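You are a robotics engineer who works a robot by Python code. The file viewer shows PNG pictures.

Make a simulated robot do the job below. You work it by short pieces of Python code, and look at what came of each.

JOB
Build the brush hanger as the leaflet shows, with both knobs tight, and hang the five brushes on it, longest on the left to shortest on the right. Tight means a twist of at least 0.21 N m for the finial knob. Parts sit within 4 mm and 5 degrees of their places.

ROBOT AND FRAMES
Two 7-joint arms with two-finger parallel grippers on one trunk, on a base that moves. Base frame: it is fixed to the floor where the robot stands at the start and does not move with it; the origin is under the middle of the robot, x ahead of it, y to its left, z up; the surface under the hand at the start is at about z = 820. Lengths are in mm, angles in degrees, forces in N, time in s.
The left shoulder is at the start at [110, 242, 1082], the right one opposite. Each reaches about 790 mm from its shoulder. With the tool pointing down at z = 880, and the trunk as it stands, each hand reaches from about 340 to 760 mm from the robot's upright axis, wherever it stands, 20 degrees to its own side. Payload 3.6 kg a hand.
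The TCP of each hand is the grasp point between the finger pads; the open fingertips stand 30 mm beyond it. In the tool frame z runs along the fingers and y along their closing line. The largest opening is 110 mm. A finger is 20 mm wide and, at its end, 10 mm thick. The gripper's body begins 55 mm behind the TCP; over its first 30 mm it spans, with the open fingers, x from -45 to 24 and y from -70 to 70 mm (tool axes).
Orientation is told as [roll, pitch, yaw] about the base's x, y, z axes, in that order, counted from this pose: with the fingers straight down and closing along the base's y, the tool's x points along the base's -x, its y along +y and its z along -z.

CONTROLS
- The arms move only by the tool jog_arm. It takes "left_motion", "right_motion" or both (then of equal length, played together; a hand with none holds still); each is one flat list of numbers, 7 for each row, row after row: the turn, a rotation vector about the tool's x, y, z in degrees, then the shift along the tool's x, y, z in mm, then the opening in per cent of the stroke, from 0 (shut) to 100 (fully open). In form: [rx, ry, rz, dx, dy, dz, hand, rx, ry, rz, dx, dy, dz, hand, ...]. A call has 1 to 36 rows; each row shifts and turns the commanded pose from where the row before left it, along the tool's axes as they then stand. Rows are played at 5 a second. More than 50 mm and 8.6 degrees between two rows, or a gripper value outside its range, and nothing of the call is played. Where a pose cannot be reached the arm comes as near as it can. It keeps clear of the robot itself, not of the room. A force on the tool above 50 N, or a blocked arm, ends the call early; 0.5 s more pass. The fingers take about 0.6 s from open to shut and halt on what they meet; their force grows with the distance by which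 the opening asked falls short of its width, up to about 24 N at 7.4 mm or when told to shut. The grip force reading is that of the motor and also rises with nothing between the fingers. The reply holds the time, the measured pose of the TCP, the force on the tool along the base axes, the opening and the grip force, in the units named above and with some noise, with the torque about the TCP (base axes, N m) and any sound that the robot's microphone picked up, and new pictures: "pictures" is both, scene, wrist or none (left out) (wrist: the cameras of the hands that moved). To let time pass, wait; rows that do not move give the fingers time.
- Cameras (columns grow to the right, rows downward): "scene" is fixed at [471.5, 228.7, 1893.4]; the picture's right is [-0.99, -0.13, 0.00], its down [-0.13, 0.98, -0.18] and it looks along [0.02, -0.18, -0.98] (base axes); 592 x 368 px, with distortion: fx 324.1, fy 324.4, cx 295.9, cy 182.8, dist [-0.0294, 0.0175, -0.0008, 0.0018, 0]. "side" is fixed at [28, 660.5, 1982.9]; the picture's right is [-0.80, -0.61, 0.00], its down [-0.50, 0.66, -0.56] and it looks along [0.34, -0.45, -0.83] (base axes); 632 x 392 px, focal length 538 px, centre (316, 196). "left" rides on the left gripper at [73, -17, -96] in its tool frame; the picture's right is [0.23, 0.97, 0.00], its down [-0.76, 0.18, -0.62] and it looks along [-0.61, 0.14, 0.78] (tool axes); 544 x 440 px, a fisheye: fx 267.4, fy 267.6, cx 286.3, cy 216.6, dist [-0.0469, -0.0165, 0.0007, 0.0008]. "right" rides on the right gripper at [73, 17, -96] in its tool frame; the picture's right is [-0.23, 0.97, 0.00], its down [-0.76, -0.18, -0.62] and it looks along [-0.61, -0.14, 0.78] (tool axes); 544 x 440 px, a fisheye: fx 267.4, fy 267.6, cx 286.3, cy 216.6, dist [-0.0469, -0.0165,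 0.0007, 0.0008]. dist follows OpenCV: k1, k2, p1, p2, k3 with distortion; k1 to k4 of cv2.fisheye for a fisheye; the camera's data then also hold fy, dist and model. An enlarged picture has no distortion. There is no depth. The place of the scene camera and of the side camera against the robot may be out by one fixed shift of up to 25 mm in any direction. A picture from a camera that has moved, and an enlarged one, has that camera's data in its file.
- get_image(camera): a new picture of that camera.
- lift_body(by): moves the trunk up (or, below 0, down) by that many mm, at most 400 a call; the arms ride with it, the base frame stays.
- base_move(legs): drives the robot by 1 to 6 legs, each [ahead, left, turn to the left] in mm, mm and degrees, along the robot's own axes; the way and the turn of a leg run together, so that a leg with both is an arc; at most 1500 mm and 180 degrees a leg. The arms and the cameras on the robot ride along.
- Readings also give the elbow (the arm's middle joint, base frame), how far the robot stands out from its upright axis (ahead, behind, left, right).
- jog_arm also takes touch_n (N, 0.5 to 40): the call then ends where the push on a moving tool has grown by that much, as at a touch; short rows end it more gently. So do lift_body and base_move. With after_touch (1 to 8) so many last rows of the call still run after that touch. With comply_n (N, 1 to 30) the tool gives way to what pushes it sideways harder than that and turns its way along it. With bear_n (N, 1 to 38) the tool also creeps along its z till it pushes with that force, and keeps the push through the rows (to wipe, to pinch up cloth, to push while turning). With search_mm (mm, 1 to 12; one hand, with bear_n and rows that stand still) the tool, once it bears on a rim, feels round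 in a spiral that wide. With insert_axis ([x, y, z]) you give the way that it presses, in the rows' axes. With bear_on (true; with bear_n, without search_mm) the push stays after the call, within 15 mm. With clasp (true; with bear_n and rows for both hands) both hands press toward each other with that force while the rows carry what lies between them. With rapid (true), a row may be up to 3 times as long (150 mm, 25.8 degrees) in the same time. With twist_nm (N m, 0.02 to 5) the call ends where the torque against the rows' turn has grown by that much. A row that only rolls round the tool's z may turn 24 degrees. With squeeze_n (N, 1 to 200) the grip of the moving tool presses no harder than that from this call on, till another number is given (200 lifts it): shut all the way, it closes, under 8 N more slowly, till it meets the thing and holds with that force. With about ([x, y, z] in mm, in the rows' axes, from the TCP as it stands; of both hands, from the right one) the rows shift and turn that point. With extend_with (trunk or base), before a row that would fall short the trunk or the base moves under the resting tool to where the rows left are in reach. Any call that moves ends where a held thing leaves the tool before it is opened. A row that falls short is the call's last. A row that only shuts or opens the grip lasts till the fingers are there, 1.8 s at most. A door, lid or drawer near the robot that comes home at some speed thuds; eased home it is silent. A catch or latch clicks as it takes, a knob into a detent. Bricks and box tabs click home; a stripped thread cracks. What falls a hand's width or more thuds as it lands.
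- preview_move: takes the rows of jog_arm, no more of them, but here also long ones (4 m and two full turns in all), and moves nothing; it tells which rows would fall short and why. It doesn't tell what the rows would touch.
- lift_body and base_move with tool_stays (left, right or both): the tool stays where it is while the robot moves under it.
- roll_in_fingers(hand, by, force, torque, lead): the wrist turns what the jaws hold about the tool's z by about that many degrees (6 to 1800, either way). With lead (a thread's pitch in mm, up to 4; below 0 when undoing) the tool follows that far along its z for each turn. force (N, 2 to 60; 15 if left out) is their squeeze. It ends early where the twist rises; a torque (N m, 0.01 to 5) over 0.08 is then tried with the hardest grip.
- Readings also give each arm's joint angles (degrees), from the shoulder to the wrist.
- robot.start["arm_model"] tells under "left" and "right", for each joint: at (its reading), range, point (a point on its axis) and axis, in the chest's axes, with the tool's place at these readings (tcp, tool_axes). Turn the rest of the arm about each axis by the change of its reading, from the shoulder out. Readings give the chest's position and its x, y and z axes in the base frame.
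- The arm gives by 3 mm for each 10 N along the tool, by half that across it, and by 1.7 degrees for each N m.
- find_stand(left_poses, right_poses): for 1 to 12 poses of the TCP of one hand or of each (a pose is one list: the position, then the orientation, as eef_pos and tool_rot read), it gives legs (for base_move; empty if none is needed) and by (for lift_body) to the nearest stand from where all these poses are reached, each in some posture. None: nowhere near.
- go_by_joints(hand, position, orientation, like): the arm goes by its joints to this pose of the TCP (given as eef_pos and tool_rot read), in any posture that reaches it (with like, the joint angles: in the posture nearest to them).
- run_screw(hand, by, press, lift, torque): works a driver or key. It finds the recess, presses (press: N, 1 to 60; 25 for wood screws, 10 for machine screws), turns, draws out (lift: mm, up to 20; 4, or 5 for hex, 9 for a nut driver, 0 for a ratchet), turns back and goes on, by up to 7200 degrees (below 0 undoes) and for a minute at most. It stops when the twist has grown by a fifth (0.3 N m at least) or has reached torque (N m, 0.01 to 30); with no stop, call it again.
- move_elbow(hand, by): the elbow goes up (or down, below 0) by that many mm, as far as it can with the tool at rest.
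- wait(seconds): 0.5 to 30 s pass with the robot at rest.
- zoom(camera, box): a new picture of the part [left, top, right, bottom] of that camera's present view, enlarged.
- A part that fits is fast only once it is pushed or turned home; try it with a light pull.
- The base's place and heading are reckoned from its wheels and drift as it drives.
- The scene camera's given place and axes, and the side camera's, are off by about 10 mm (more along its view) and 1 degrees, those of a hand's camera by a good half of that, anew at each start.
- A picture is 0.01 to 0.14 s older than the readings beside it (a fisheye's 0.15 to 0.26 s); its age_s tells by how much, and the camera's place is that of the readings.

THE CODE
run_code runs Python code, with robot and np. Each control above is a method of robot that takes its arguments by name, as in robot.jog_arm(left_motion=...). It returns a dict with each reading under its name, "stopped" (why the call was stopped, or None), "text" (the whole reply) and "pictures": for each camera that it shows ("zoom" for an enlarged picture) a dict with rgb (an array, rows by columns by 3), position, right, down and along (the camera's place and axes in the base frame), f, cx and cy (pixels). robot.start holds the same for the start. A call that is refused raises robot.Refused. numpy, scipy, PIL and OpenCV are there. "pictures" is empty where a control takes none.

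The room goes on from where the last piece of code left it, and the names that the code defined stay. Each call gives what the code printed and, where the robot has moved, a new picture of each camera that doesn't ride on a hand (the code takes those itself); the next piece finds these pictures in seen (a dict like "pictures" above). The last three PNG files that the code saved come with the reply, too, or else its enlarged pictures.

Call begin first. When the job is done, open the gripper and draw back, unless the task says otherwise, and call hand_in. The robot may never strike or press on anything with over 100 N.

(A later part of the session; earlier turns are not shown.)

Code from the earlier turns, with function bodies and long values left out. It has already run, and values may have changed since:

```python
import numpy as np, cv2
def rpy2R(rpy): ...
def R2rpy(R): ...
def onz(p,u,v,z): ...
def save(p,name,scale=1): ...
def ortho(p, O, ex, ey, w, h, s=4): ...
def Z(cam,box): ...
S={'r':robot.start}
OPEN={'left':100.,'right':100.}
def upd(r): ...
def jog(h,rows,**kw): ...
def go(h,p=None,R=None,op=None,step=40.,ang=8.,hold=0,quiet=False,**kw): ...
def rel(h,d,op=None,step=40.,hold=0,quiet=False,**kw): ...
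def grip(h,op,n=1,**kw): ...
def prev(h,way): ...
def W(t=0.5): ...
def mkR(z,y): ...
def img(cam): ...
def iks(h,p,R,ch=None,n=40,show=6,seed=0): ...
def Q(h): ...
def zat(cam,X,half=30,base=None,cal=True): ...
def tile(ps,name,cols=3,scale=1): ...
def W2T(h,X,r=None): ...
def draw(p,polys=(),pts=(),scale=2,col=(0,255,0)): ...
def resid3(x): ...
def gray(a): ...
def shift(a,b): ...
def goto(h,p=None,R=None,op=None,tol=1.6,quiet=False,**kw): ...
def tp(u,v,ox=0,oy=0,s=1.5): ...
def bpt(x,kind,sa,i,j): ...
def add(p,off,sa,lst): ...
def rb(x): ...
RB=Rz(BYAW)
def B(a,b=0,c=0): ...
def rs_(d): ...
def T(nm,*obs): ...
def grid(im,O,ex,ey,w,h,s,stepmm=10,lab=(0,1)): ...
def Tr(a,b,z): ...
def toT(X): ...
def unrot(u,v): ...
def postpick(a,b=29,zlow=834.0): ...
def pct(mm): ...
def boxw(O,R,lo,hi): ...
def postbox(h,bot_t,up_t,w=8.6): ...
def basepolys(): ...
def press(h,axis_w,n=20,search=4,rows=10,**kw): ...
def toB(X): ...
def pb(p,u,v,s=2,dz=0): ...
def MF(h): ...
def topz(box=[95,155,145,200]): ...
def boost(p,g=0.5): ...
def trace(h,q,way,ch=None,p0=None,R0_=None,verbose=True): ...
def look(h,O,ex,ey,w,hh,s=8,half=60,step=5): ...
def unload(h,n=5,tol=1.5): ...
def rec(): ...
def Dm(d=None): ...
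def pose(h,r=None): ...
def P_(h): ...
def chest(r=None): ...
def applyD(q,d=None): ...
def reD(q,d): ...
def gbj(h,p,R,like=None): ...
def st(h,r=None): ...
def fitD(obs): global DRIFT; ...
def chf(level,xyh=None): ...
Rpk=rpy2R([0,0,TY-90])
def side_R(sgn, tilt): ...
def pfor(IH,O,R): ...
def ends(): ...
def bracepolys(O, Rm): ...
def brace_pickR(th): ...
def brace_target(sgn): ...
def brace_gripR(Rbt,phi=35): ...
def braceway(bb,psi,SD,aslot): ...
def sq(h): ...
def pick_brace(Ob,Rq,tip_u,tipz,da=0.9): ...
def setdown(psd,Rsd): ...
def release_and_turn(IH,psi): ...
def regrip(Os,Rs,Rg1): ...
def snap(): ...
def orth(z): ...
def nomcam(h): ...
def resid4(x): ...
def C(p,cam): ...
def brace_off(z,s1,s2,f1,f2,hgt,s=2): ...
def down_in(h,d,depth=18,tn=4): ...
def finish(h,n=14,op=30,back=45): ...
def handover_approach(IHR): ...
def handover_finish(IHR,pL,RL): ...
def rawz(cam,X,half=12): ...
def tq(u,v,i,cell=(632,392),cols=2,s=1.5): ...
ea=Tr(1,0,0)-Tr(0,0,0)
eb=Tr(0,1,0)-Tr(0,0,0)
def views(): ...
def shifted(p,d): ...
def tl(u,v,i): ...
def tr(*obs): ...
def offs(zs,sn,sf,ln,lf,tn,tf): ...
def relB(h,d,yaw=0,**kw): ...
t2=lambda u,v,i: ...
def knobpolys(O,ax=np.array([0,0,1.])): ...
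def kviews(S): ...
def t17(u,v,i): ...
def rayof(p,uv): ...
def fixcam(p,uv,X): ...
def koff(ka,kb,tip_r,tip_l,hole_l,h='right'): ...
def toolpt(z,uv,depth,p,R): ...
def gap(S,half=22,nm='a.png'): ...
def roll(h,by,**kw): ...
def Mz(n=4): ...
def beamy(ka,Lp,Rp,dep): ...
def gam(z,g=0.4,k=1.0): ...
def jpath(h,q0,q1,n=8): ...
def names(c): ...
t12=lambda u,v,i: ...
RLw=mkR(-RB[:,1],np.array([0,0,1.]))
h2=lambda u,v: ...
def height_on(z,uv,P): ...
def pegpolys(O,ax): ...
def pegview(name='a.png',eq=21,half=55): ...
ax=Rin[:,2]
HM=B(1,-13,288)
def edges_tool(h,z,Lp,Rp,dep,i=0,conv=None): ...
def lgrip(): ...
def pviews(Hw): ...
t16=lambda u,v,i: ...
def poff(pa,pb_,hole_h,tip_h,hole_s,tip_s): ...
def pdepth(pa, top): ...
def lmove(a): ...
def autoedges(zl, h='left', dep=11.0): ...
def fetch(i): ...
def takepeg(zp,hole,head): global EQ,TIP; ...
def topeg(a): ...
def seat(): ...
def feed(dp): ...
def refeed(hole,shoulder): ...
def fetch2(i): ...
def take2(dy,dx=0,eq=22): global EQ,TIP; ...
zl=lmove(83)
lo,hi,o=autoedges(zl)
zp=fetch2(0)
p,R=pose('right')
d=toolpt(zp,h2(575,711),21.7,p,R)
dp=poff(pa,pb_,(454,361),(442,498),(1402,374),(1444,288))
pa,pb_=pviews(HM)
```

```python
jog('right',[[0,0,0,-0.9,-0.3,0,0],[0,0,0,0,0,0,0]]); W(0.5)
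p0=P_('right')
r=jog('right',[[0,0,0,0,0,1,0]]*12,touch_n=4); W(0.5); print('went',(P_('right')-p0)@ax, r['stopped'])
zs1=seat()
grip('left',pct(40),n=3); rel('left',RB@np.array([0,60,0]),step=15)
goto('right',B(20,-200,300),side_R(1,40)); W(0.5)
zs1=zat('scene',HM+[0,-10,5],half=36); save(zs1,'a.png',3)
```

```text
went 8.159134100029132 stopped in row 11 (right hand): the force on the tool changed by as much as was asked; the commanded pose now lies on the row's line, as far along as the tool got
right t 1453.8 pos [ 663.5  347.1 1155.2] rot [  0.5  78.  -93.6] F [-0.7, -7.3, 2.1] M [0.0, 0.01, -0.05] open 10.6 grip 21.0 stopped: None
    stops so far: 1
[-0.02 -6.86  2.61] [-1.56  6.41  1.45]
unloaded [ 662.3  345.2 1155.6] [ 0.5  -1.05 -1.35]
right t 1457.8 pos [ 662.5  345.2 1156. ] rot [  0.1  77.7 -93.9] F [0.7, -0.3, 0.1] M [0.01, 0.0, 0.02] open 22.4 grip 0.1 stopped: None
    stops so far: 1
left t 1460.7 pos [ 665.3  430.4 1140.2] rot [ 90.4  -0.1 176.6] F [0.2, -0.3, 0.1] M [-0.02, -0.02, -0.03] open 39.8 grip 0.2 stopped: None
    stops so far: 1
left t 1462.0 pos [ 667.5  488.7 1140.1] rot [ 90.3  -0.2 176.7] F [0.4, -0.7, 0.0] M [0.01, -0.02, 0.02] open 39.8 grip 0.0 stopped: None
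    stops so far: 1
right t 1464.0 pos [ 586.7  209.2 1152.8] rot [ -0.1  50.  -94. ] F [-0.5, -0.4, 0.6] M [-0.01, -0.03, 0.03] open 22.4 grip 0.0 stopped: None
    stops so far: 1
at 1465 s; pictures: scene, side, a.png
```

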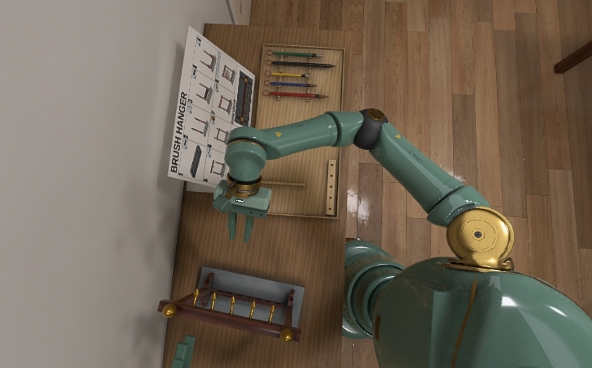

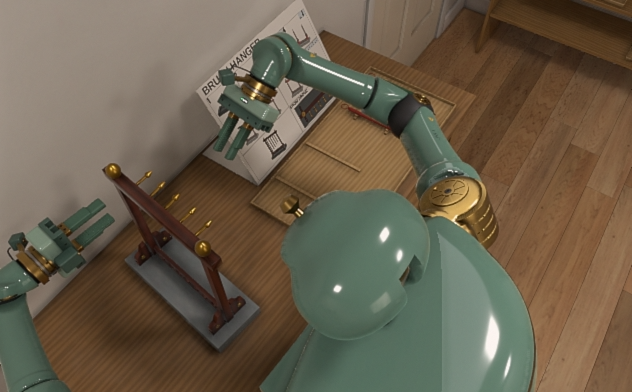

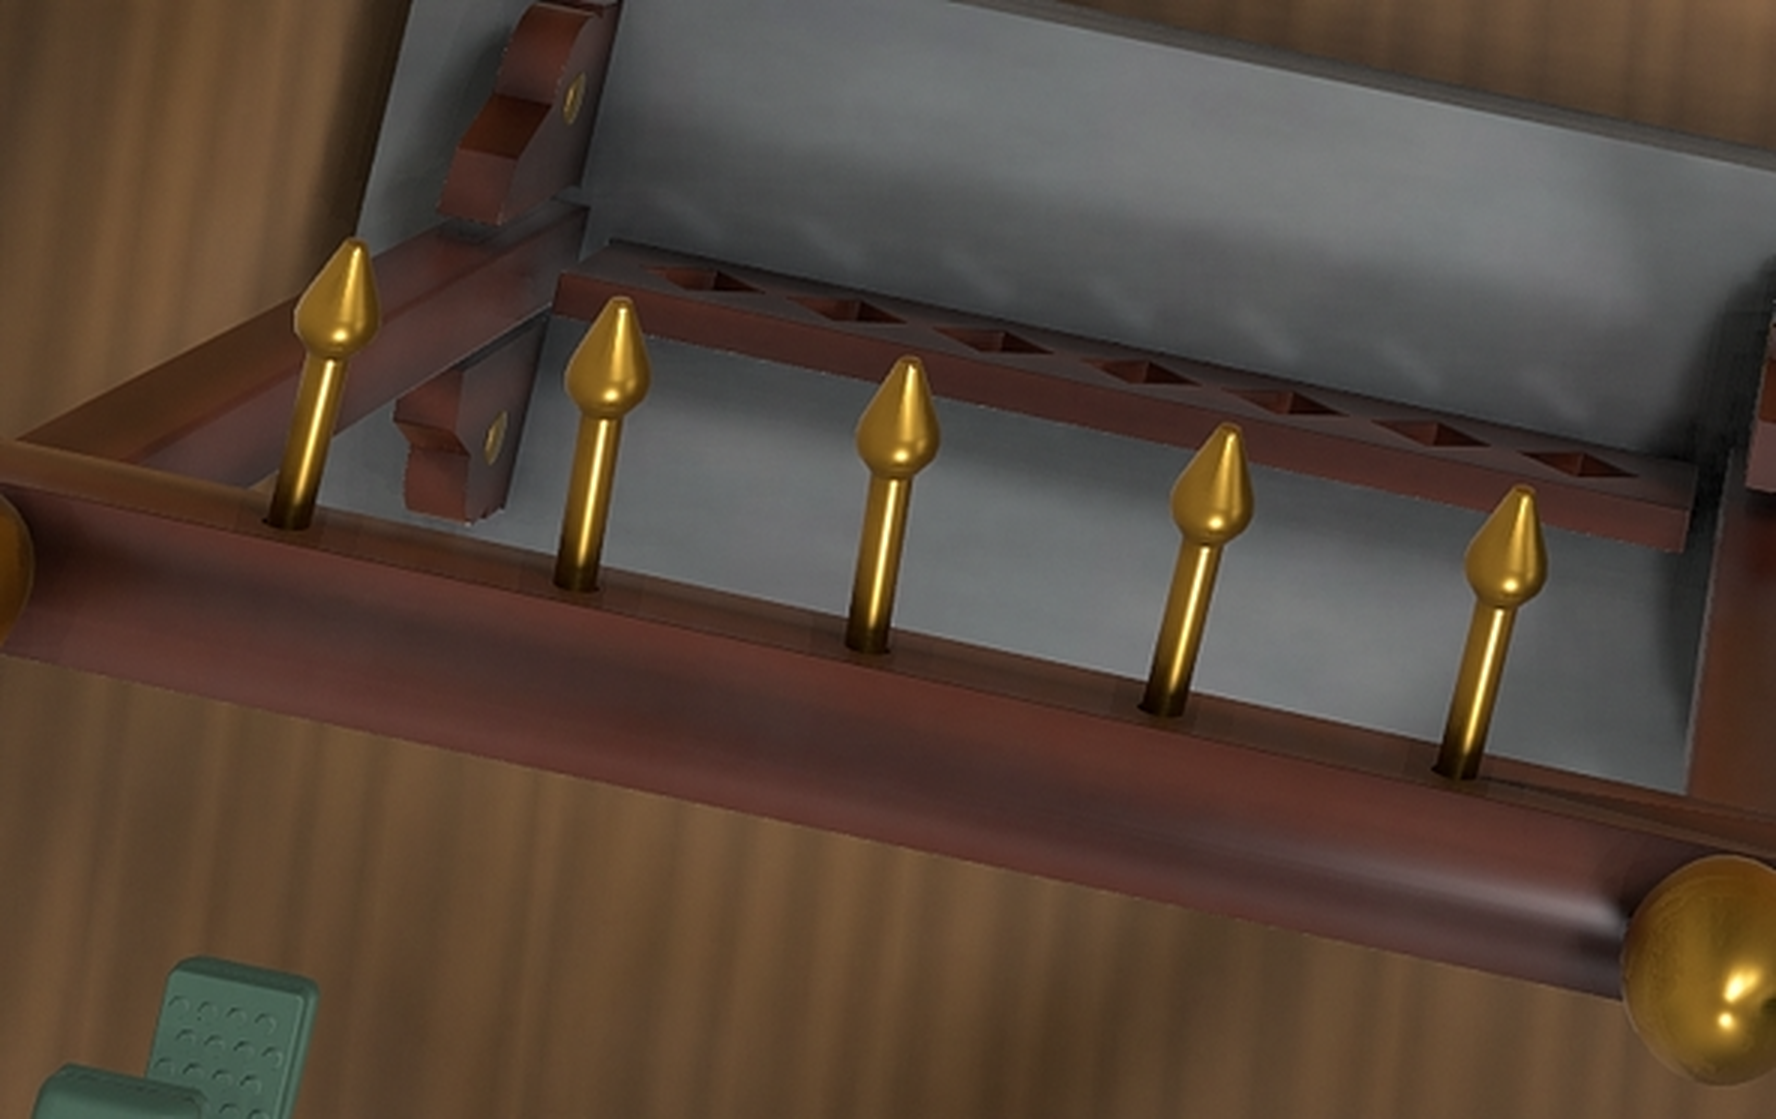

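```python
zb=Z('scene',[258,42,344,108]); zb=zb
O=Tr(20,-315,845)
g=grid(ortho(zb,O,ea,-eb,260,190,s=6),O,ea,-eb,260,190,6,stepmm=10); save(g,'a.png')
Rpark=mkR(np.array([0.5,0,-0.866]),np.array([0,-1.,0]))
print(R2rpy(Rpark))
for Rx in (rpy2R([0,0,-90]),rpy2R([0,0,180]),rpy2R([0,-30,180])):
    trace('left',Q('left'),[(np.array([600,640,1130]),RLw),(np.array([400,780,1080]),Rx)])
```

```text
[  0.  30. 180.]
    [ 600  640 1130] [ 58.  45. -51.  65. -57.  99. -31.] 0.0 elbow [ 325.  861. 1146.]
    [ 400  780 1080] [  64.   85.  -58.  131. -129.  113.   98.] 0.0 elbow [ 177.  964. 1257.]
    [ 600  640 1130] [ 58.  45. -51.  65. -57.  99. -31.] 0.0 elbow [ 325.  861. 1146.]
    [ 400  780 1080] [  73.   85.  -67.  131. -127.  112.    9.] 0.0 elbow [ 177.  964. 1261.]
    [ 600  640 1130] [ 58.  45. -51.  65. -57.  99. -31.] 0.0 elbow [ 325.  861. 1146.]
    [ 400  780 1080] [  90.   70.  -89.  110. -129.  142.  -13.] 0.0 elbow [ 254.  940. 1261.]
at 1465 s; pictures: a.png
```

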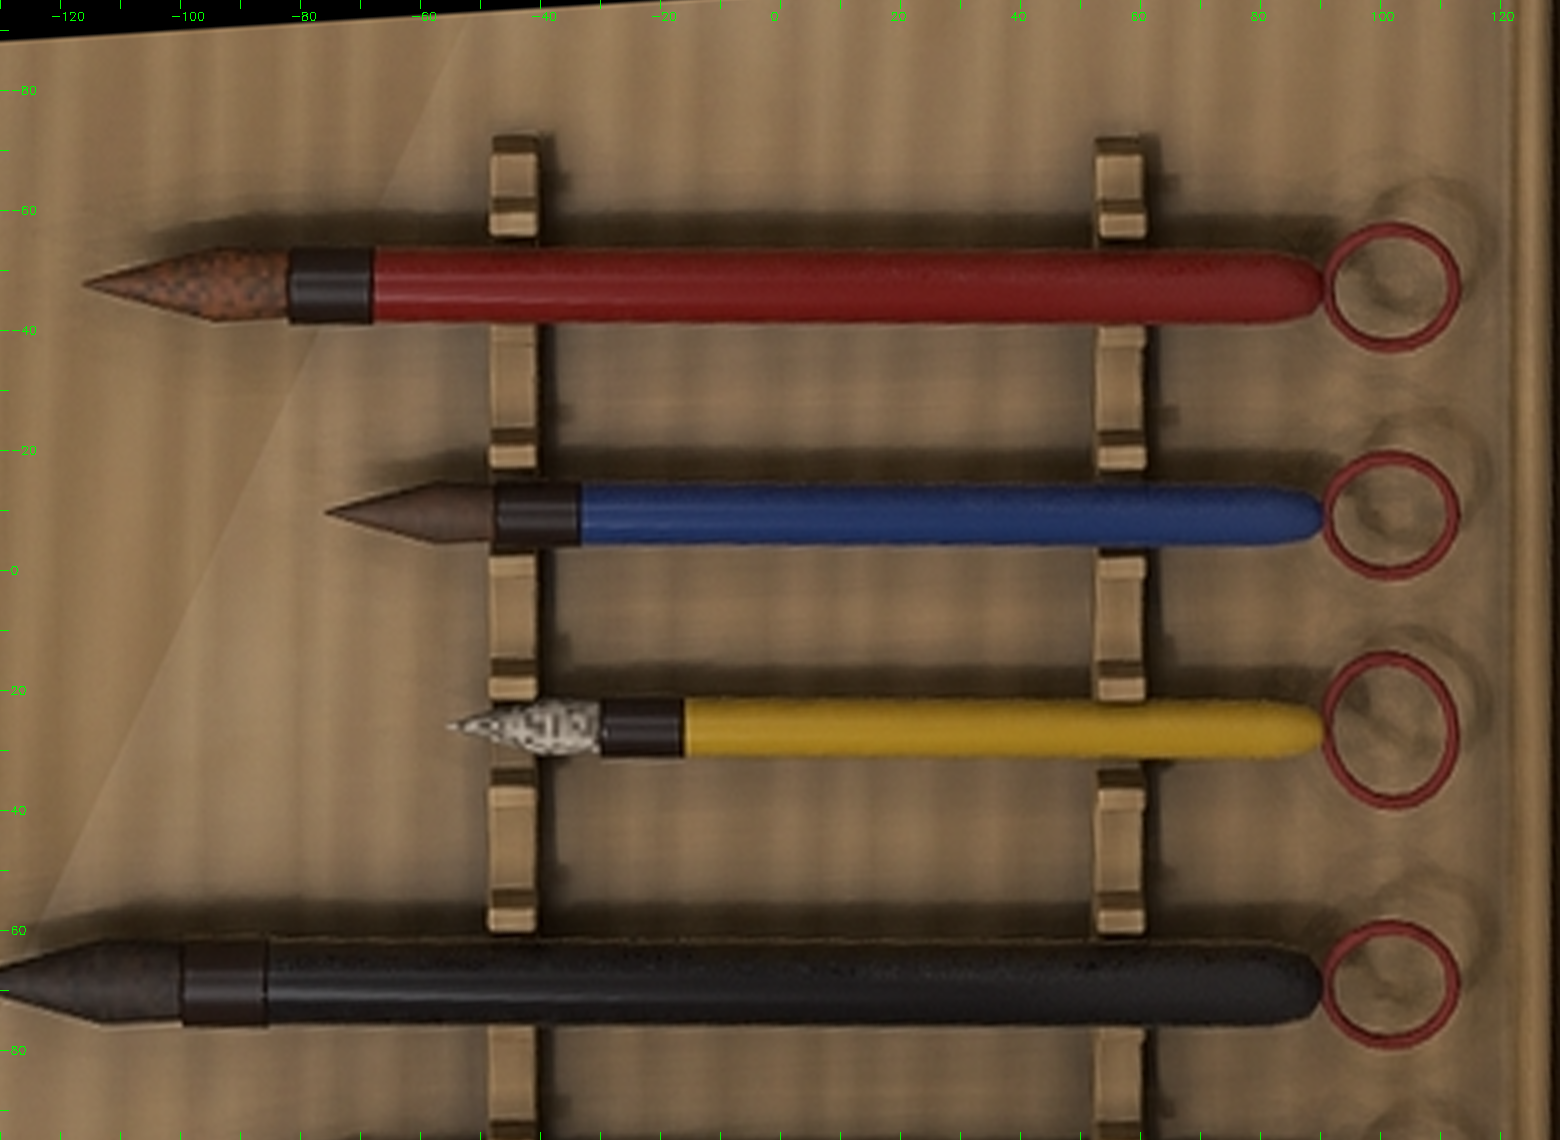

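```python
goto('left',[600,640,1130],RLw); goto('left',[370,830,1130],rpy2R([0,0,180])); print(Q('left'))
Rbr=rpy2R([0,0,183.8]); Rh=side_R(1,0)
for lv,xyh in ((70,[90,190,0]),(70,[90,150,0]),(110,[95,170,0]),(20,[80,190,0])):
    ch=chf(lv,xyh); print('stand',lv,xyh)
    for nm,p,R in (('green',Tr(55,-422,868),Rbr),('red',Tr(55,-268,868),Rbr),('hang near',B(-83,-50,225),Rh),('hang far',B(85,-50,225),Rh),('pre near',B(-83,-130,235),Rh)):
        print(nm,end=''); iks('right',p,R,ch=ch,n=14,show=1)
```

```text
left t 1467.5 pos [ 600.8  641.1 1130.8] rot [ 90.    0.2 176.5] F [-0.6, -0.6, -0.7] M [0.01, 0.01, 0.0] open 39.8 grip 0.0 stopped: None
    stops so far: 1
left t 1472.0 pos [ 370.1  830.5 1128.6] rot [  0.   -0.2 179.7] F [0.2, -0.4, 0.0] M [0.0, -0.04, 0.03] open 39.8 grip 0.1 stopped: None
    stops so far: 1
[  68.2   97.   -54.9  130.4 -120.7  116.4   -4.7]
stand 70 [90, 190, 0]
green  margin 39 [  77.   67.  -72.   56. -125.   98.  -46.] elbow [ 311. -329. 1103.]
red  margin 39 [  42.   58.  -25.   91.  107. -125. -125.] elbow [ 290. -310. 1018.]
hang near  margin 34 [  83.   17.  -87.  110.   19.   -9. -121.] elbow [ 468. -113. 1065.]
hang far  margin 32 [  89.    9.  -85.   69.  -16.   31. -101.] elbow [ 481.  -69. 1092.]
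pre near  margin 22 [  82.   32.  -84.  122. -131.    7.   23.] elbow [ 442. -190. 1069.]
stand 70 [90, 150, 0]
green  margin 50 [  91.   70.  -96.   68. -114.   90.  -33.] elbow [ 305. -375. 1129.]
red  margin 44 [  90.   69.  -94.   96.  112.  -92. -128.] elbow [ 313. -371. 1125.]
hang near  margin 32 [ 86.   9. -89. 104.  -0. -10. -99.] elbow [ 477. -113. 1076.]
hang far  margin 24 [  89.    1.  -86.   61.  -15.   31. -103.] elbow [ 481.  -69. 1094.]
pre near  margin 27 [  85.   24.  -87.  117.   16.   -8. -116.] elbow [ 461. -192. 1078.]
stand 110 [95, 170, 0]
green  margin 46 [  86.   64. -101.   55. -105.   82.  -38.] elbow [ 321. -340. 1155.]
red  margin 36 [  83.   66.  -95.   88.  109.  -85. -136.] elbow [ 311. -345. 1152.]
hang near  margin 36 [  77.   13.  -89.  103.   -1.   -4. -108.] elbow [ 455. -112. 1082.]
hang far  margin 26 [  83.    3.  -86.   58.  -15.   36. -110.] elbow [ 467.  -56. 1113.]
pre near  margin 29 [  99.   24. -112.  115.  -74.  -24.  -11.] elbow [ 461. -174. 1189.]
stand 20 [80, 190, 0]
green  margin 36 [103.  13.  99.  62. -64. -98. 132.] elbow [ 479. -150. 1096.]
red  margin 42 [  92.   74.  -84.   96.  119. -103. -130.] elbow [ 295. -343. 1082.]
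hang near  margin 30 [  94.   17.  -86.  114.   21.  -13. -112.] elbow [ 486. -112. 1057.]
hang far  margin 33 [ 97.  10. -85.  73. -18.  27. -92.] elbow [ 493.  -77. 1072.]
pre near  margin 19 [  98.   32.  -87.  125.   21.   -8. -111.] elbow [ 461. -192. 1077.]
at 1472 s; pictures: scene, side
```

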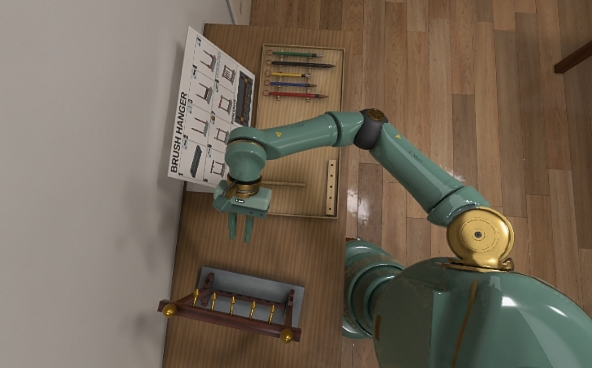

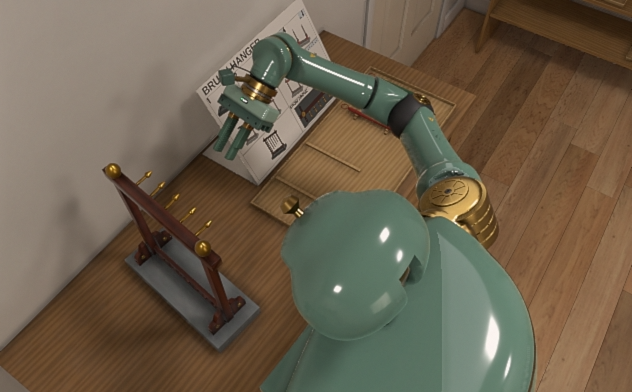

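```python
goto('right',[480,100,1120],Rpk); goto('right',[470,20,1100],Rbr); print(Q('right'))
upd(robot.lift_body(by=-70))
def drive(x,y):
    cur=S['r']['robot x, y, heading']; th_=np.radians(cur[2]); dx,dy=x-cur[0],y-cur[1]
    r=upd(robot.base_move(legs=[[float(dx*np.cos(th_)+dy*np.sin(th_)),float(-dx*np.sin(th_)+dy*np.cos(th_)),0]])); print('drive',r['stopped'],r['robot x, y, heading']); return r
drive(80,160); st('right'); st('left'); print(chest()[0])
BRb={'red':-268,'blue':-306,'yellow':-342,'black':-384,'green':-422}
prev('right',[(Tr(55,-384,980),Rbr),(Tr(55,-384,868),Rbr),(Tr(55,-422,868),Rbr),(Tr(55,-268,868),Rbr)])
goto('right',Tr(55,-384,960),Rbr,op=pct(24)); W(0.5); print(Q('right'))
zb=C(img('right'),'right') if False else zat('right',Tr(90,-384,845),half=110); save(zb,'a.png',2)
```

```text
right t 1475.5 pos [ 482.2   99.7 1121.5] rot [  0.3  -0.1 -86.2] F [-0.4, 1.2, -0.1] M [0.0, 0.01, 0.02] open 22.4 grip 0.0 stopped: None
    stops so far: 1
right t 1479.8 pos [ 469.    19.4 1099.5] rot [   0.     0.  -176.4] F [0.1, 0.0, -0.1] M [0.0, 0.01, -0.01] open 22.4 grip 0.2 stopped: None
    stops so far: 1
[  66.8   75.9  -54.3  114.2 -136.4  125.1  -11.1]
drive None [82.3, 159.8, 0.1]
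right t 1483.1 pos [ 476.4 -236.3 1029.5] rot [  -0.1   -0.1 -176.5] F [-0.6, -1.6, -0.1] M [0.03, 0.01, -0.02] open 22.4 grip 0.1 stopped: None
    stops so far: 1
left t 1483.1 pos [ 378.8  576.2 1062.3] rot [  -0.2   -0.2 -179.7] F [0.4, -0.7, 0.4] M [0.03, 0.01, 0.0] open 39.8 grip 0.0 stopped: None
    stops so far: 1
[ 133.5  159.1 1201.6]
every row is in reach
right t 1484.9 pos [ 580.2 -380.1  958.8] rot [  -0.1   -0.1 -176.2] F [0.4, -0.7, -0.1] M [0.0, 0.04, -0.04] open 24.4 grip 0.0 stopped: None
    stops so far: 1
[  69.4   66.4  -56.9   70.6 -139.7  113.2  -40.1]
at 1485 s; pictures: scene, side, a.png
```

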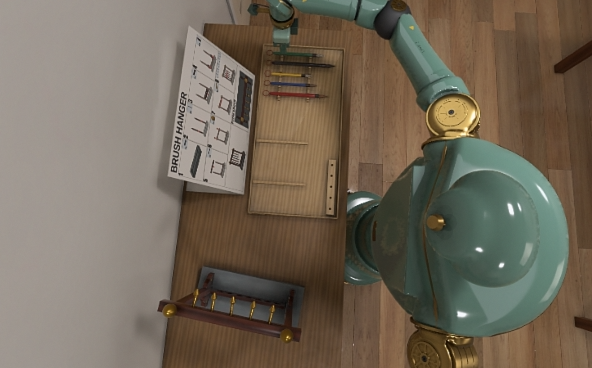

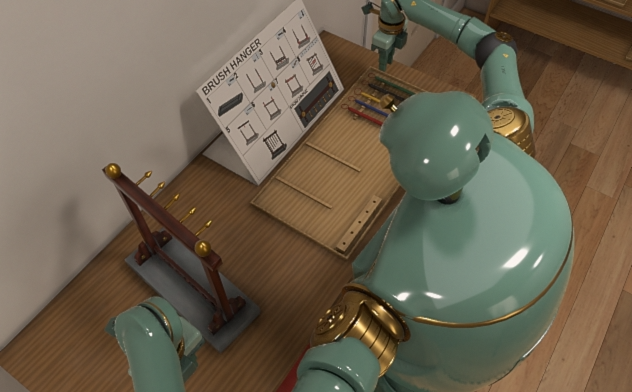

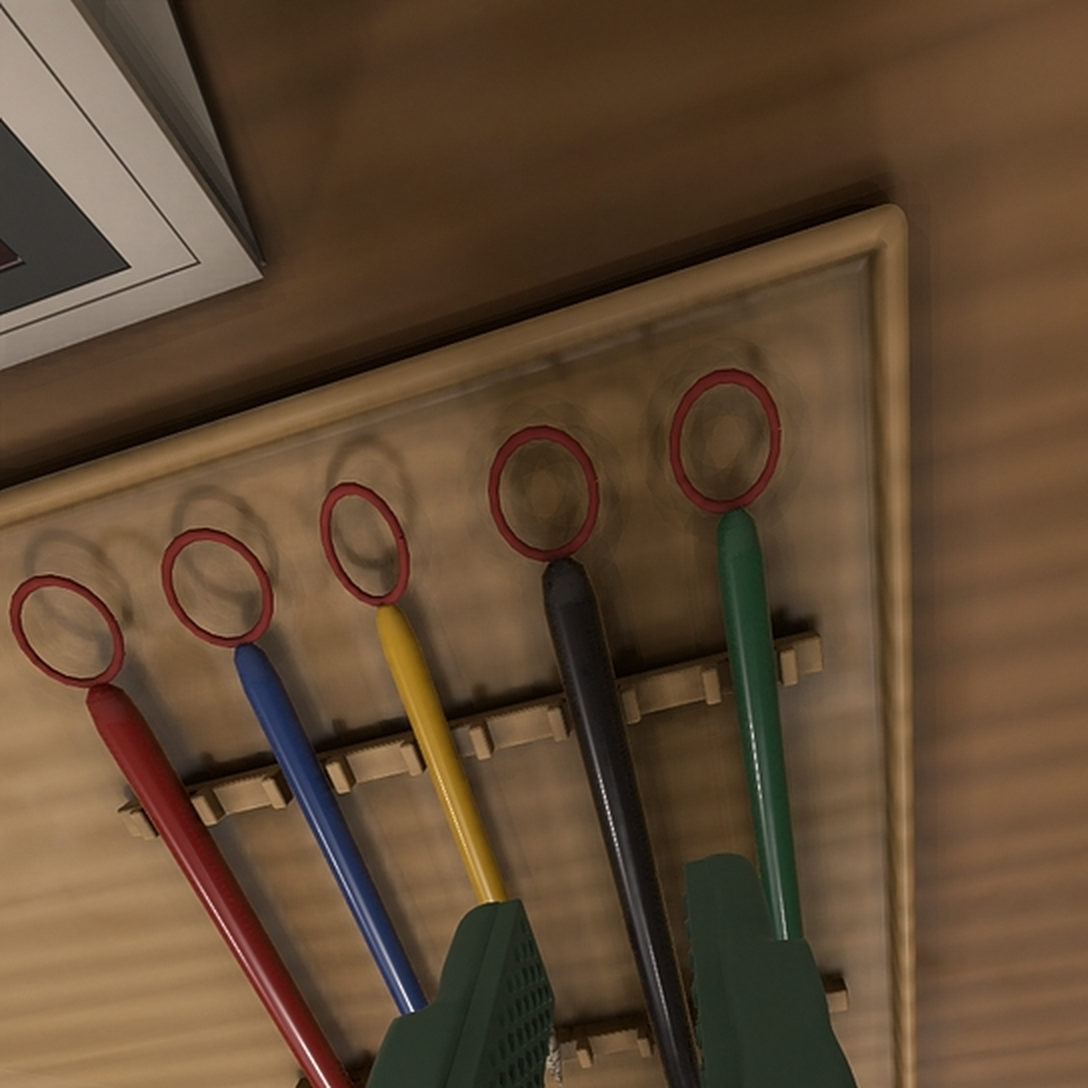

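```python
zb1=zat('right',Tr(122,-350,845),half=110)
goto('right',Tr(55,-270,960),Rbr); W(0.5)
zb2=zat('right',Tr(122,-340,845),half=115)
from scipy.optimize import least_squares
def rays(z,uv):
    o=np.array(z['position'],float)
    d=np.array(z['along'])[None]+((uv[:,0]-z['cx'])/z['f'])[:,None]*np.array(z['right'])[None]+((uv[:,1]-z['cy'])/z['f'])[:,None]*np.array(z['down'])[None]
    return o,d/np.linalg.norm(d,axis=1)[:,None]
def redmask(z):
    c=z['rgb'].astype(float); return (c[...,0]>1.9*c[...,1])&(c[...,0]>45)&(c[...,2]>0.72*c[...,1])
def ringfit(views,C0,e1,e2,n0,rad=10.4,keep=None,free_z=True):
    data=[]
    for z in views:
        v,u=np.nonzero(redmask(z)); o,d=rays(z,np.c_[u,v].astype(float))
        X=o+d*(((C0-o)@n0)/(d@n0))[:,None]; rr=X-C0
        m=(np.linalg.norm(rr,axis=1)<17)&(rr@e1>-8.5)
        data.append((o,d[m]))
    def res(x):
        Cc=C0+x[0]*e1+x[1]*e2+x[2]*n0; n=n0*np.cos(x[3])-e2*np.sin(x[3]); out=[]
        for o,d in data:
            X=o+d*(((Cc-o)@n)/(d@n))[:,None]; out.append(np.linalg.norm(X-Cc,axis=1)-x[4])
        return np.concatenate(out)
    s=least_squares(res,[0,0,0,0.05,rad],loss='soft_l1'); x=s.x
    return C0+x[0]*e1+x[1]*e2+x[2]*n0,np.degrees(x[3]),x[4],np.std(s.fun),[len(d) for o,d in data]
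LOOP={}
for k,b in BRb.items():
    f=ringfit([zb1,zb2],Tr(122,b,845),ea,eb,np.array([0,0,1.])); LOOP[k]=f; print(k,toT(f[0]).round(1),np.round(f[1:4],2),f[4])
ims=[]
for z in (zb1,zb2):
    im=z['rgb'].copy(); im[redmask(z)]=(0,255,0); ims.append(im)
tile(ims,'a.png',cols=2,scale=1.3)
```

```text
right t 1487.4 pos [ 572.7 -265.   959.1] rot [  -0.1    0.2 -176.1] F [-0.4, 0.0, 0.1] M [0.01, 0.0, 0.02] open 24.4 grip 0.0 stopped: None
    stops so far: 1
red [ 138.8 -269.9  843.2] [15.58 20.94  1.94] [37, 45]
blue [ 139.2 -307.5  843.3] [ 8.14 21.37  1.82] [49, 57]
yellow [ 138.1 -341.3  849.2] [-5.97 20.61  2.22] [43, 100]
black [ 144.5 -379.6  862.1] [-12.48  27.53   1.71] [53, 100]
green [ 144.8 -415.2  859.9] [-20.37  27.64   1.72] [59, 111]
at 1488 s; pictures: scene, side, a.png
```

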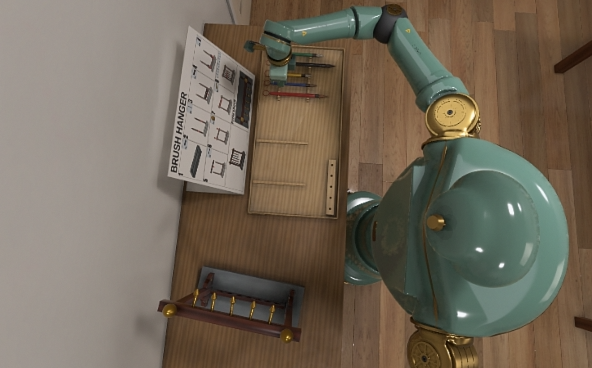

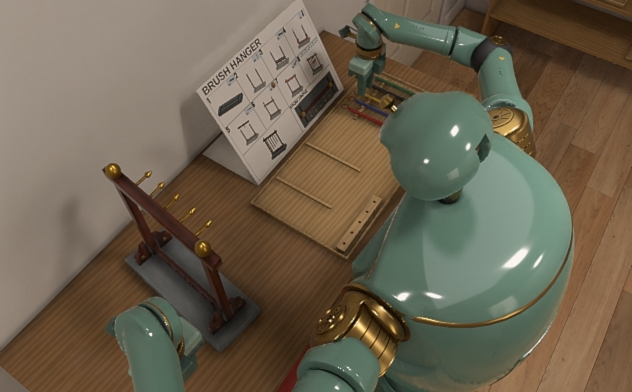

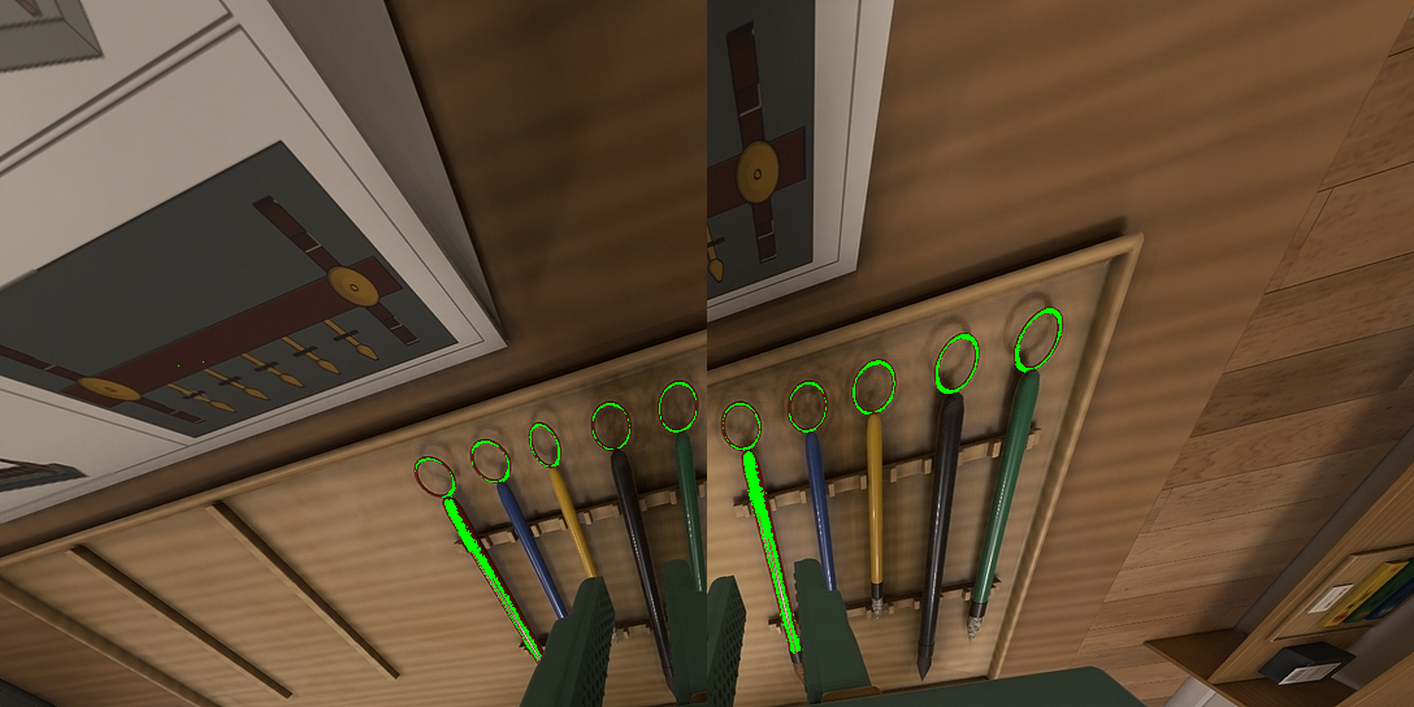

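```python
def redmask(z):
    c=z['rgb'].astype(float); return (c[...,0]>1.6*c[...,1])&(c[...,0]>40)&(c[...,2]>0.8*c[...,1])
seeds={'red':(67,631),'blue':(218,588),'yellow':(365,544),'black':(544,493),'green':(726,441)}
for k,uv in seeds.items():
    C0=onz(zb,*h2(*uv),845)
    f=ringfit([zb,zb2],C0,ea,eb,np.array([0,0,1.])); LOOP[k]=f; print(k,toT(C0).round(1),toT(f[0]).round(1),np.round(f[1:4],2),f[4])
print(toT(onz(zb,*h2(620,678),840)),toT(onz(zb,*h2(628,724),840)),toT(onz(zb,*h2(640,1030),840)))
print(toT(onz(zb,*h2(568,700),845)),toT(onz(zb,*h2(616,690),845)),toT(onz(zb,*h2(655,1075),845)),toT(onz(zb,*h2(692,1065),845)))
```

```text
red [ 109.4 -273.   845. ] [ 108.9 -264.5  831.9] [11.7  10.36  0.47] [282, 32]
blue [ 109.4 -309.5  845. ] [ 108.8 -304.7  835.5] [ 3.18 10.57  1.41] [339, 35]
yellow [ 109.8 -343.2  845. ] [ 109.4 -339.   832.3] [-26.15  10.42   0.56] [317, 86]
black [ 109.8 -381.5  845. ] [ 109.4 -380.3  835.2] [ 5.99 10.4   0.56] [342, 140]
green [ 109.8 -418.1  845. ] [ 109.5 -418.6  835.1] [ 4.5  10.32  0.6 ] [423, 177]
[  72.41 -388.33  840.  ] [  62.17 -387.9   840.  ] [ -25.5  -371.75  840.  ]
[  71.59 -375.96  845.  ] [  71.21 -387.16  845.  ] [ -39.86 -373.37  845.  ] [ -38.53 -385.33  845.  ]
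at 1488 s; pictures: none, as the robot has not moved
```

```python
zb3=zat('right',Tr(100,-340,836),half=95)
for k in seeds:
    f=LOOP[k]
    for it in range(2):
        f=ringfit([zb,zb3],f[0],ea,eb,np.array([0,0,1.]))
    LOOP[k]=f; print(k,toT(f[0]).round(1),np.round(f[1:4],2),f[4])
def ringpoly(f,e1=None,e2=None,n0=np.array([0,0,1.])):
    e1=ea if e1 is None else e1; e2=eb if e2 is None else e2
    r_=np.radians(f[1]); w=e2*np.cos(r_)+n0*np.sin(r_)
    return np.array([f[0]+f[2]*(np.cos(t)*e1+np.sin(t)*w) for t in np.linspace(0,2*np.pi,30)])
tile([draw(z,polys=[ringpoly(f) for f in LOOP.values()],scale=1.7) for z in (zb,zb3)],'a.png',cols=2)
```

```text
red [ 108.8 -264.6  832.1] [12.84 10.29  0.39] [276, 15]
blue [ 108.9 -303.2  832. ] [ 7.73 10.54  0.47] [329, 39]
yellow [ 109.4 -339.   832.1] [-26.65  10.49   0.56] [309, 99]
black [ 109.4 -380.3  835. ] [ 5.41 10.39  0.58] [335, 160]
green [ 109.6 -418.7  834.8] [ 5.75 10.36  0.61] [409, 203]
at 1488 s; pictures: a.png
```

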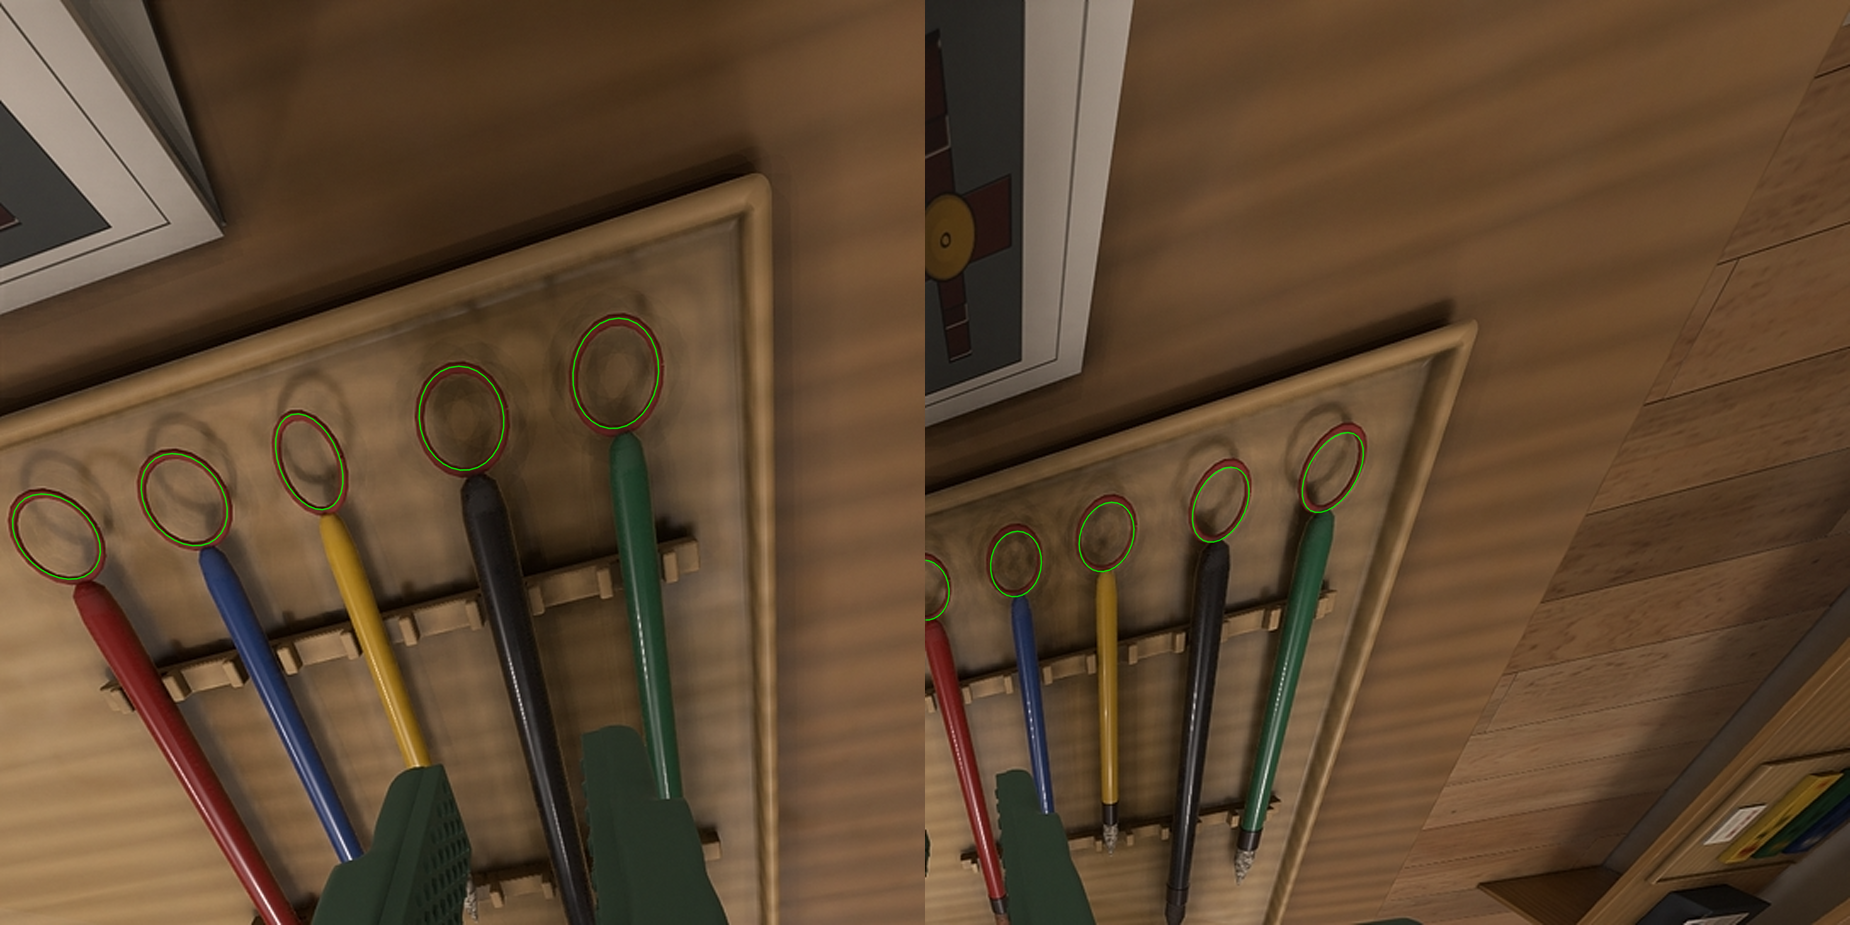

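```python
def hoverbrush(k,op=24,R=None,zc=836):
    R=Rbr if R is None else R
    L=LOOP[k][0]; P=L-ea*64; P[2]=zc
    goto('right',P-R[:,2]*95,R,op=pct(op),quiet=True)
    go('right',P-R[:,2]*48,R,step=15,touch_n=4); W(0.5)
    p,Rr_=pose('right')
    z=zat('right',P+ea*22,half=110)
    O=p+Rr_[:,2]*48+Rr_[:,0]*25
    g=grid(ortho(z,O,Rr_[:,1],-Rr_[:,0],70,120,s=9),O,Rr_[:,1],-Rr_[:,0],70,120,9,stepmm=5)
    save((255*(g/255.)**0.7).astype(np.uint8),'a.png'); return z
z=hoverbrush('black')
```

```text
right t 1493.1 pos [ 570.2 -376.8  883.5] rot [  -0.2   -0.2 -176.2] F [1.0, -0.5, -0.4] M [0.02, 0.03, -0.03] open 24.4 grip 0.1 stopped: None
    stops so far: 1
at 1494 s; pictures: scene, side, a.png
```

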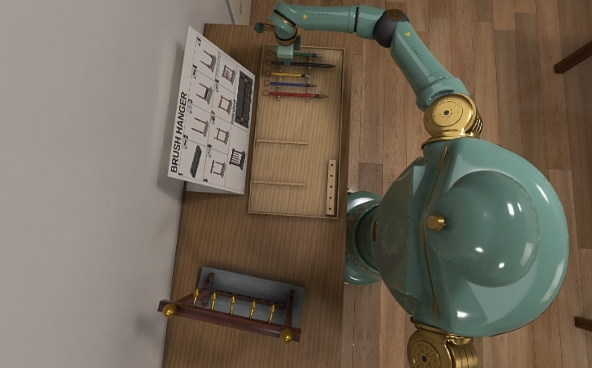

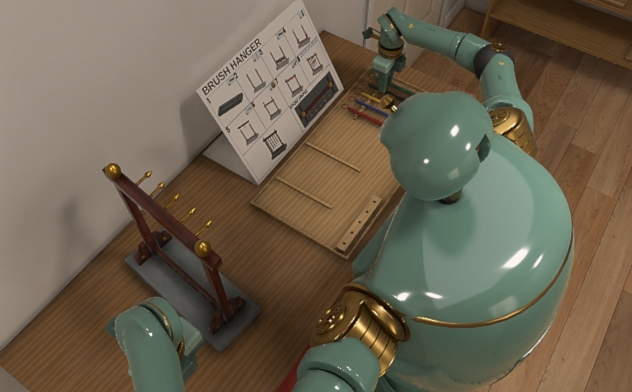

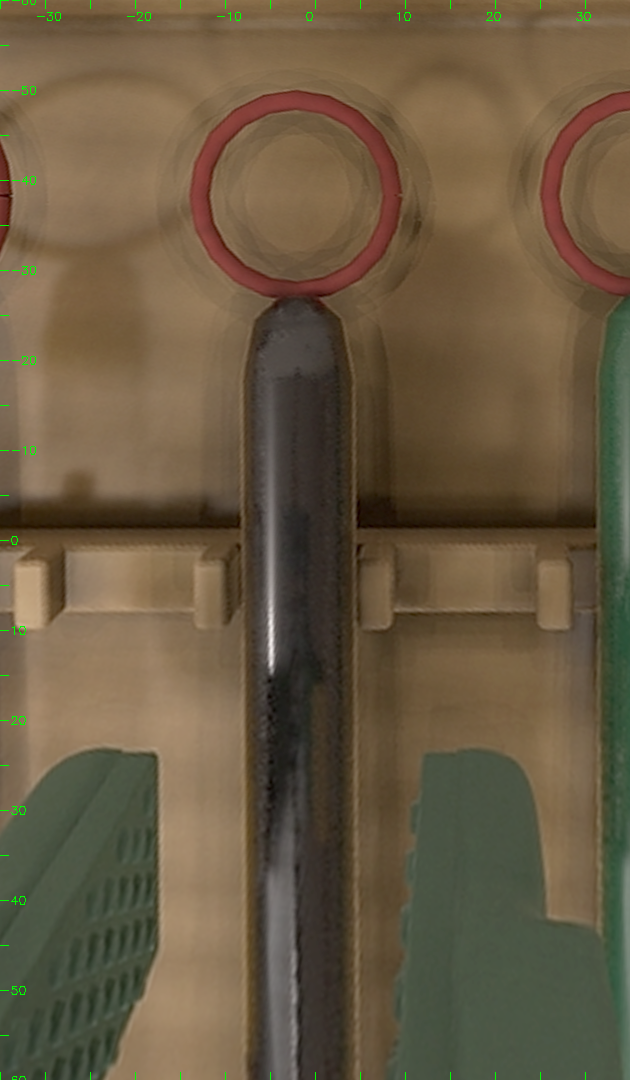

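```python
def takebrush(dy,dx=0,down=26,yaw=0):
    op=OPEN['right']
    jog('right',[[0,0,yaw,dx,dy,2,op]])
    r=jog('right',[[0,0,0,0,0,(down-2)/6,op]]*6,touch_n=3); W(0.5); st('right'); print(r['stopped'])
    if r['stopped']: return None
    grip('right',0,n=2,squeeze_n=7); W(0.5)
    grip('right',0,n=2,squeeze_n=200); W(0.5); print(MF('right'))
    r=rel('right',[0,0,25],step=5,touch_n=6,quiet=True); print(r['stopped'])
    rel('right',[-10,0,70],step=20); W(0.5)
    return loopinhand()
def loopinhand(name='a.png'):
    p,R=pose('right')
    z=zat('right',p+R@np.array([35,0,21]),half=110)
    O=p+R[:,2]*21+R[:,0]*35
    g=grid(ortho(z,O,R[:,1],-R[:,0],60,100,s=9),O,R[:,1],-R[:,0],60,100,9,stepmm=5)
    save((255*(g/255.)**0.7).astype(np.uint8),name); return z
z=takebrush(-1.6)
```

```text
right t 1496.2 pos [ 570.7 -375.5  857.6] rot [  -0.2   -0.2 -176.2] F [0.8, 0.6, -0.4] M [-0.02, -0.04, -0.02] open 24.4 grip 0.1 stopped: None
    stops so far: 1
None
right t 1497.6 pos [ 570.2 -375.3  857.1] rot [   0.1   -0.4 -176.2] F [0.1, 0.3, 0.9] M [0.01, 0.0, -0.01] open 12.0 grip 7.3 stopped: None
    stops so far: 1
right t 1498.7 pos [ 570.6 -375.3  857.1] rot [   0.1   -0.4 -176.2] F [-0.6, 0.4, -0.8] M [0.0, 0.0, 0.0] open 11.2 grip 24.3 stopped: None
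    stops so far: 1
[-0.21  0.43  0.5 ]
None
right t 1501.8 pos [ 560.9 -376.2  954.7] rot [   0.1   -0.4 -176.2] F [0.3, -0.8, -0.3] M [0.01, -0.04, -0.01] open 11.2 grip 24.2 stopped: None
    stops so far: 1
at 1502 s; pictures: scene, side, a.png
```

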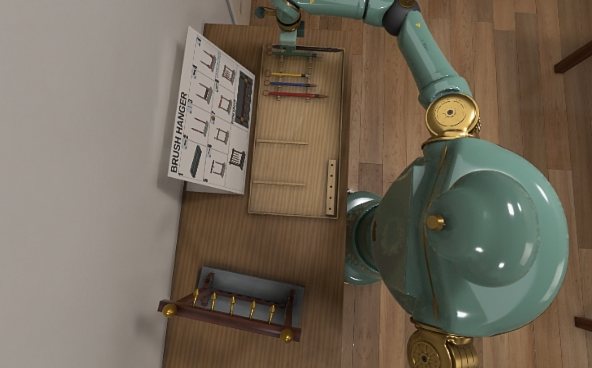

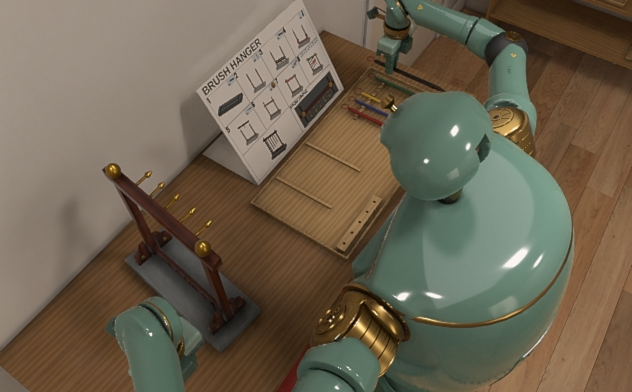

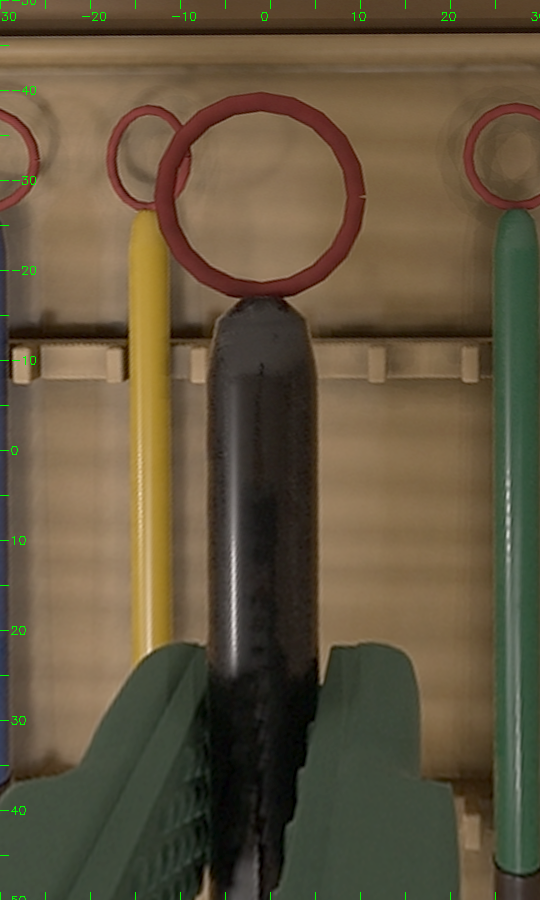

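```python
Rh=side_R(1,0)
PA={'black':-83.0,'red':-41.2,'green':0.8,'blue':42.6,'yellow':84.5}
def pegpt(a,s): return B(a,-13,289.5)+RB@np.array([0,-np.cos(np.radians(11)),np.sin(np.radians(11))])*s
def carry(k,LT,Rt=None):
    Rt=Rh if Rt is None else Rt
    goto('right',[500,-270,980],Rbr,quiet=True)
    goto('right',[490,-170,1010],rpy2R([0,0,-93.7])); print(Q('right'))
    drive(72,408)
    a=PA[k]
    way=[(B(a*0.6,-230,235),side_R(1,45)),(pegpt(a,75)-Rt@LT,Rt)]
    prev('right',way)
    goto('right',*way[0],quiet=True); goto('right',*way[1]); print(Q('right')); W(0.5)
    return hviews(k,LT)
def hviews(k,LT):
    p,R=pose('right'); Lw=p+R@LT
    a=zat('right',Lw+[0,0,-2],half=48); b=zat('scene',pegpt(PA[k],35)+[2,3,0],half=17)
    tile([gam(a,0.7),gam(b,0.6)],'a.png',cols=2,scale=1.6); return a,b
LT=np.array([63.2,-1.0,21.])
pa,pb_=carry('black',LT)
```

```text
right t 1507.8 pos [ 489.1 -169.5 1010.3] rot [  0.1   0.1 -93.4] F [0.9, -0.3, -0.4] M [0.0, 0.01, 0.0] open 11.2 grip 24.5 stopped: None
    stops so far: 1
[  76.    70.6  -64.2  120.8 -135.2  121.2  -79.4]
drive None [70.3, 402.0, 0.5]
every row is in reach
code18:10: UserWarning: Gimbal lock detected. Setting third angle to zero since it is not possible to uniquely determine all angles.
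  if not quiet: st(h)
right t 1517.6 pos [ 490.5  306.1 1095.2] rot [93.6 90.   0. ] F [-0.6, -0.1, 0.0] M [-0.01, 0.02, -0.02] open 11.2 grip 24.2 stopped: None
    stops so far: 1
[ 31.3  44.5 -25.2 119.5 -72.4  57.3 -73.5]
at 1518 s; pictures: scene, side, a.png
```

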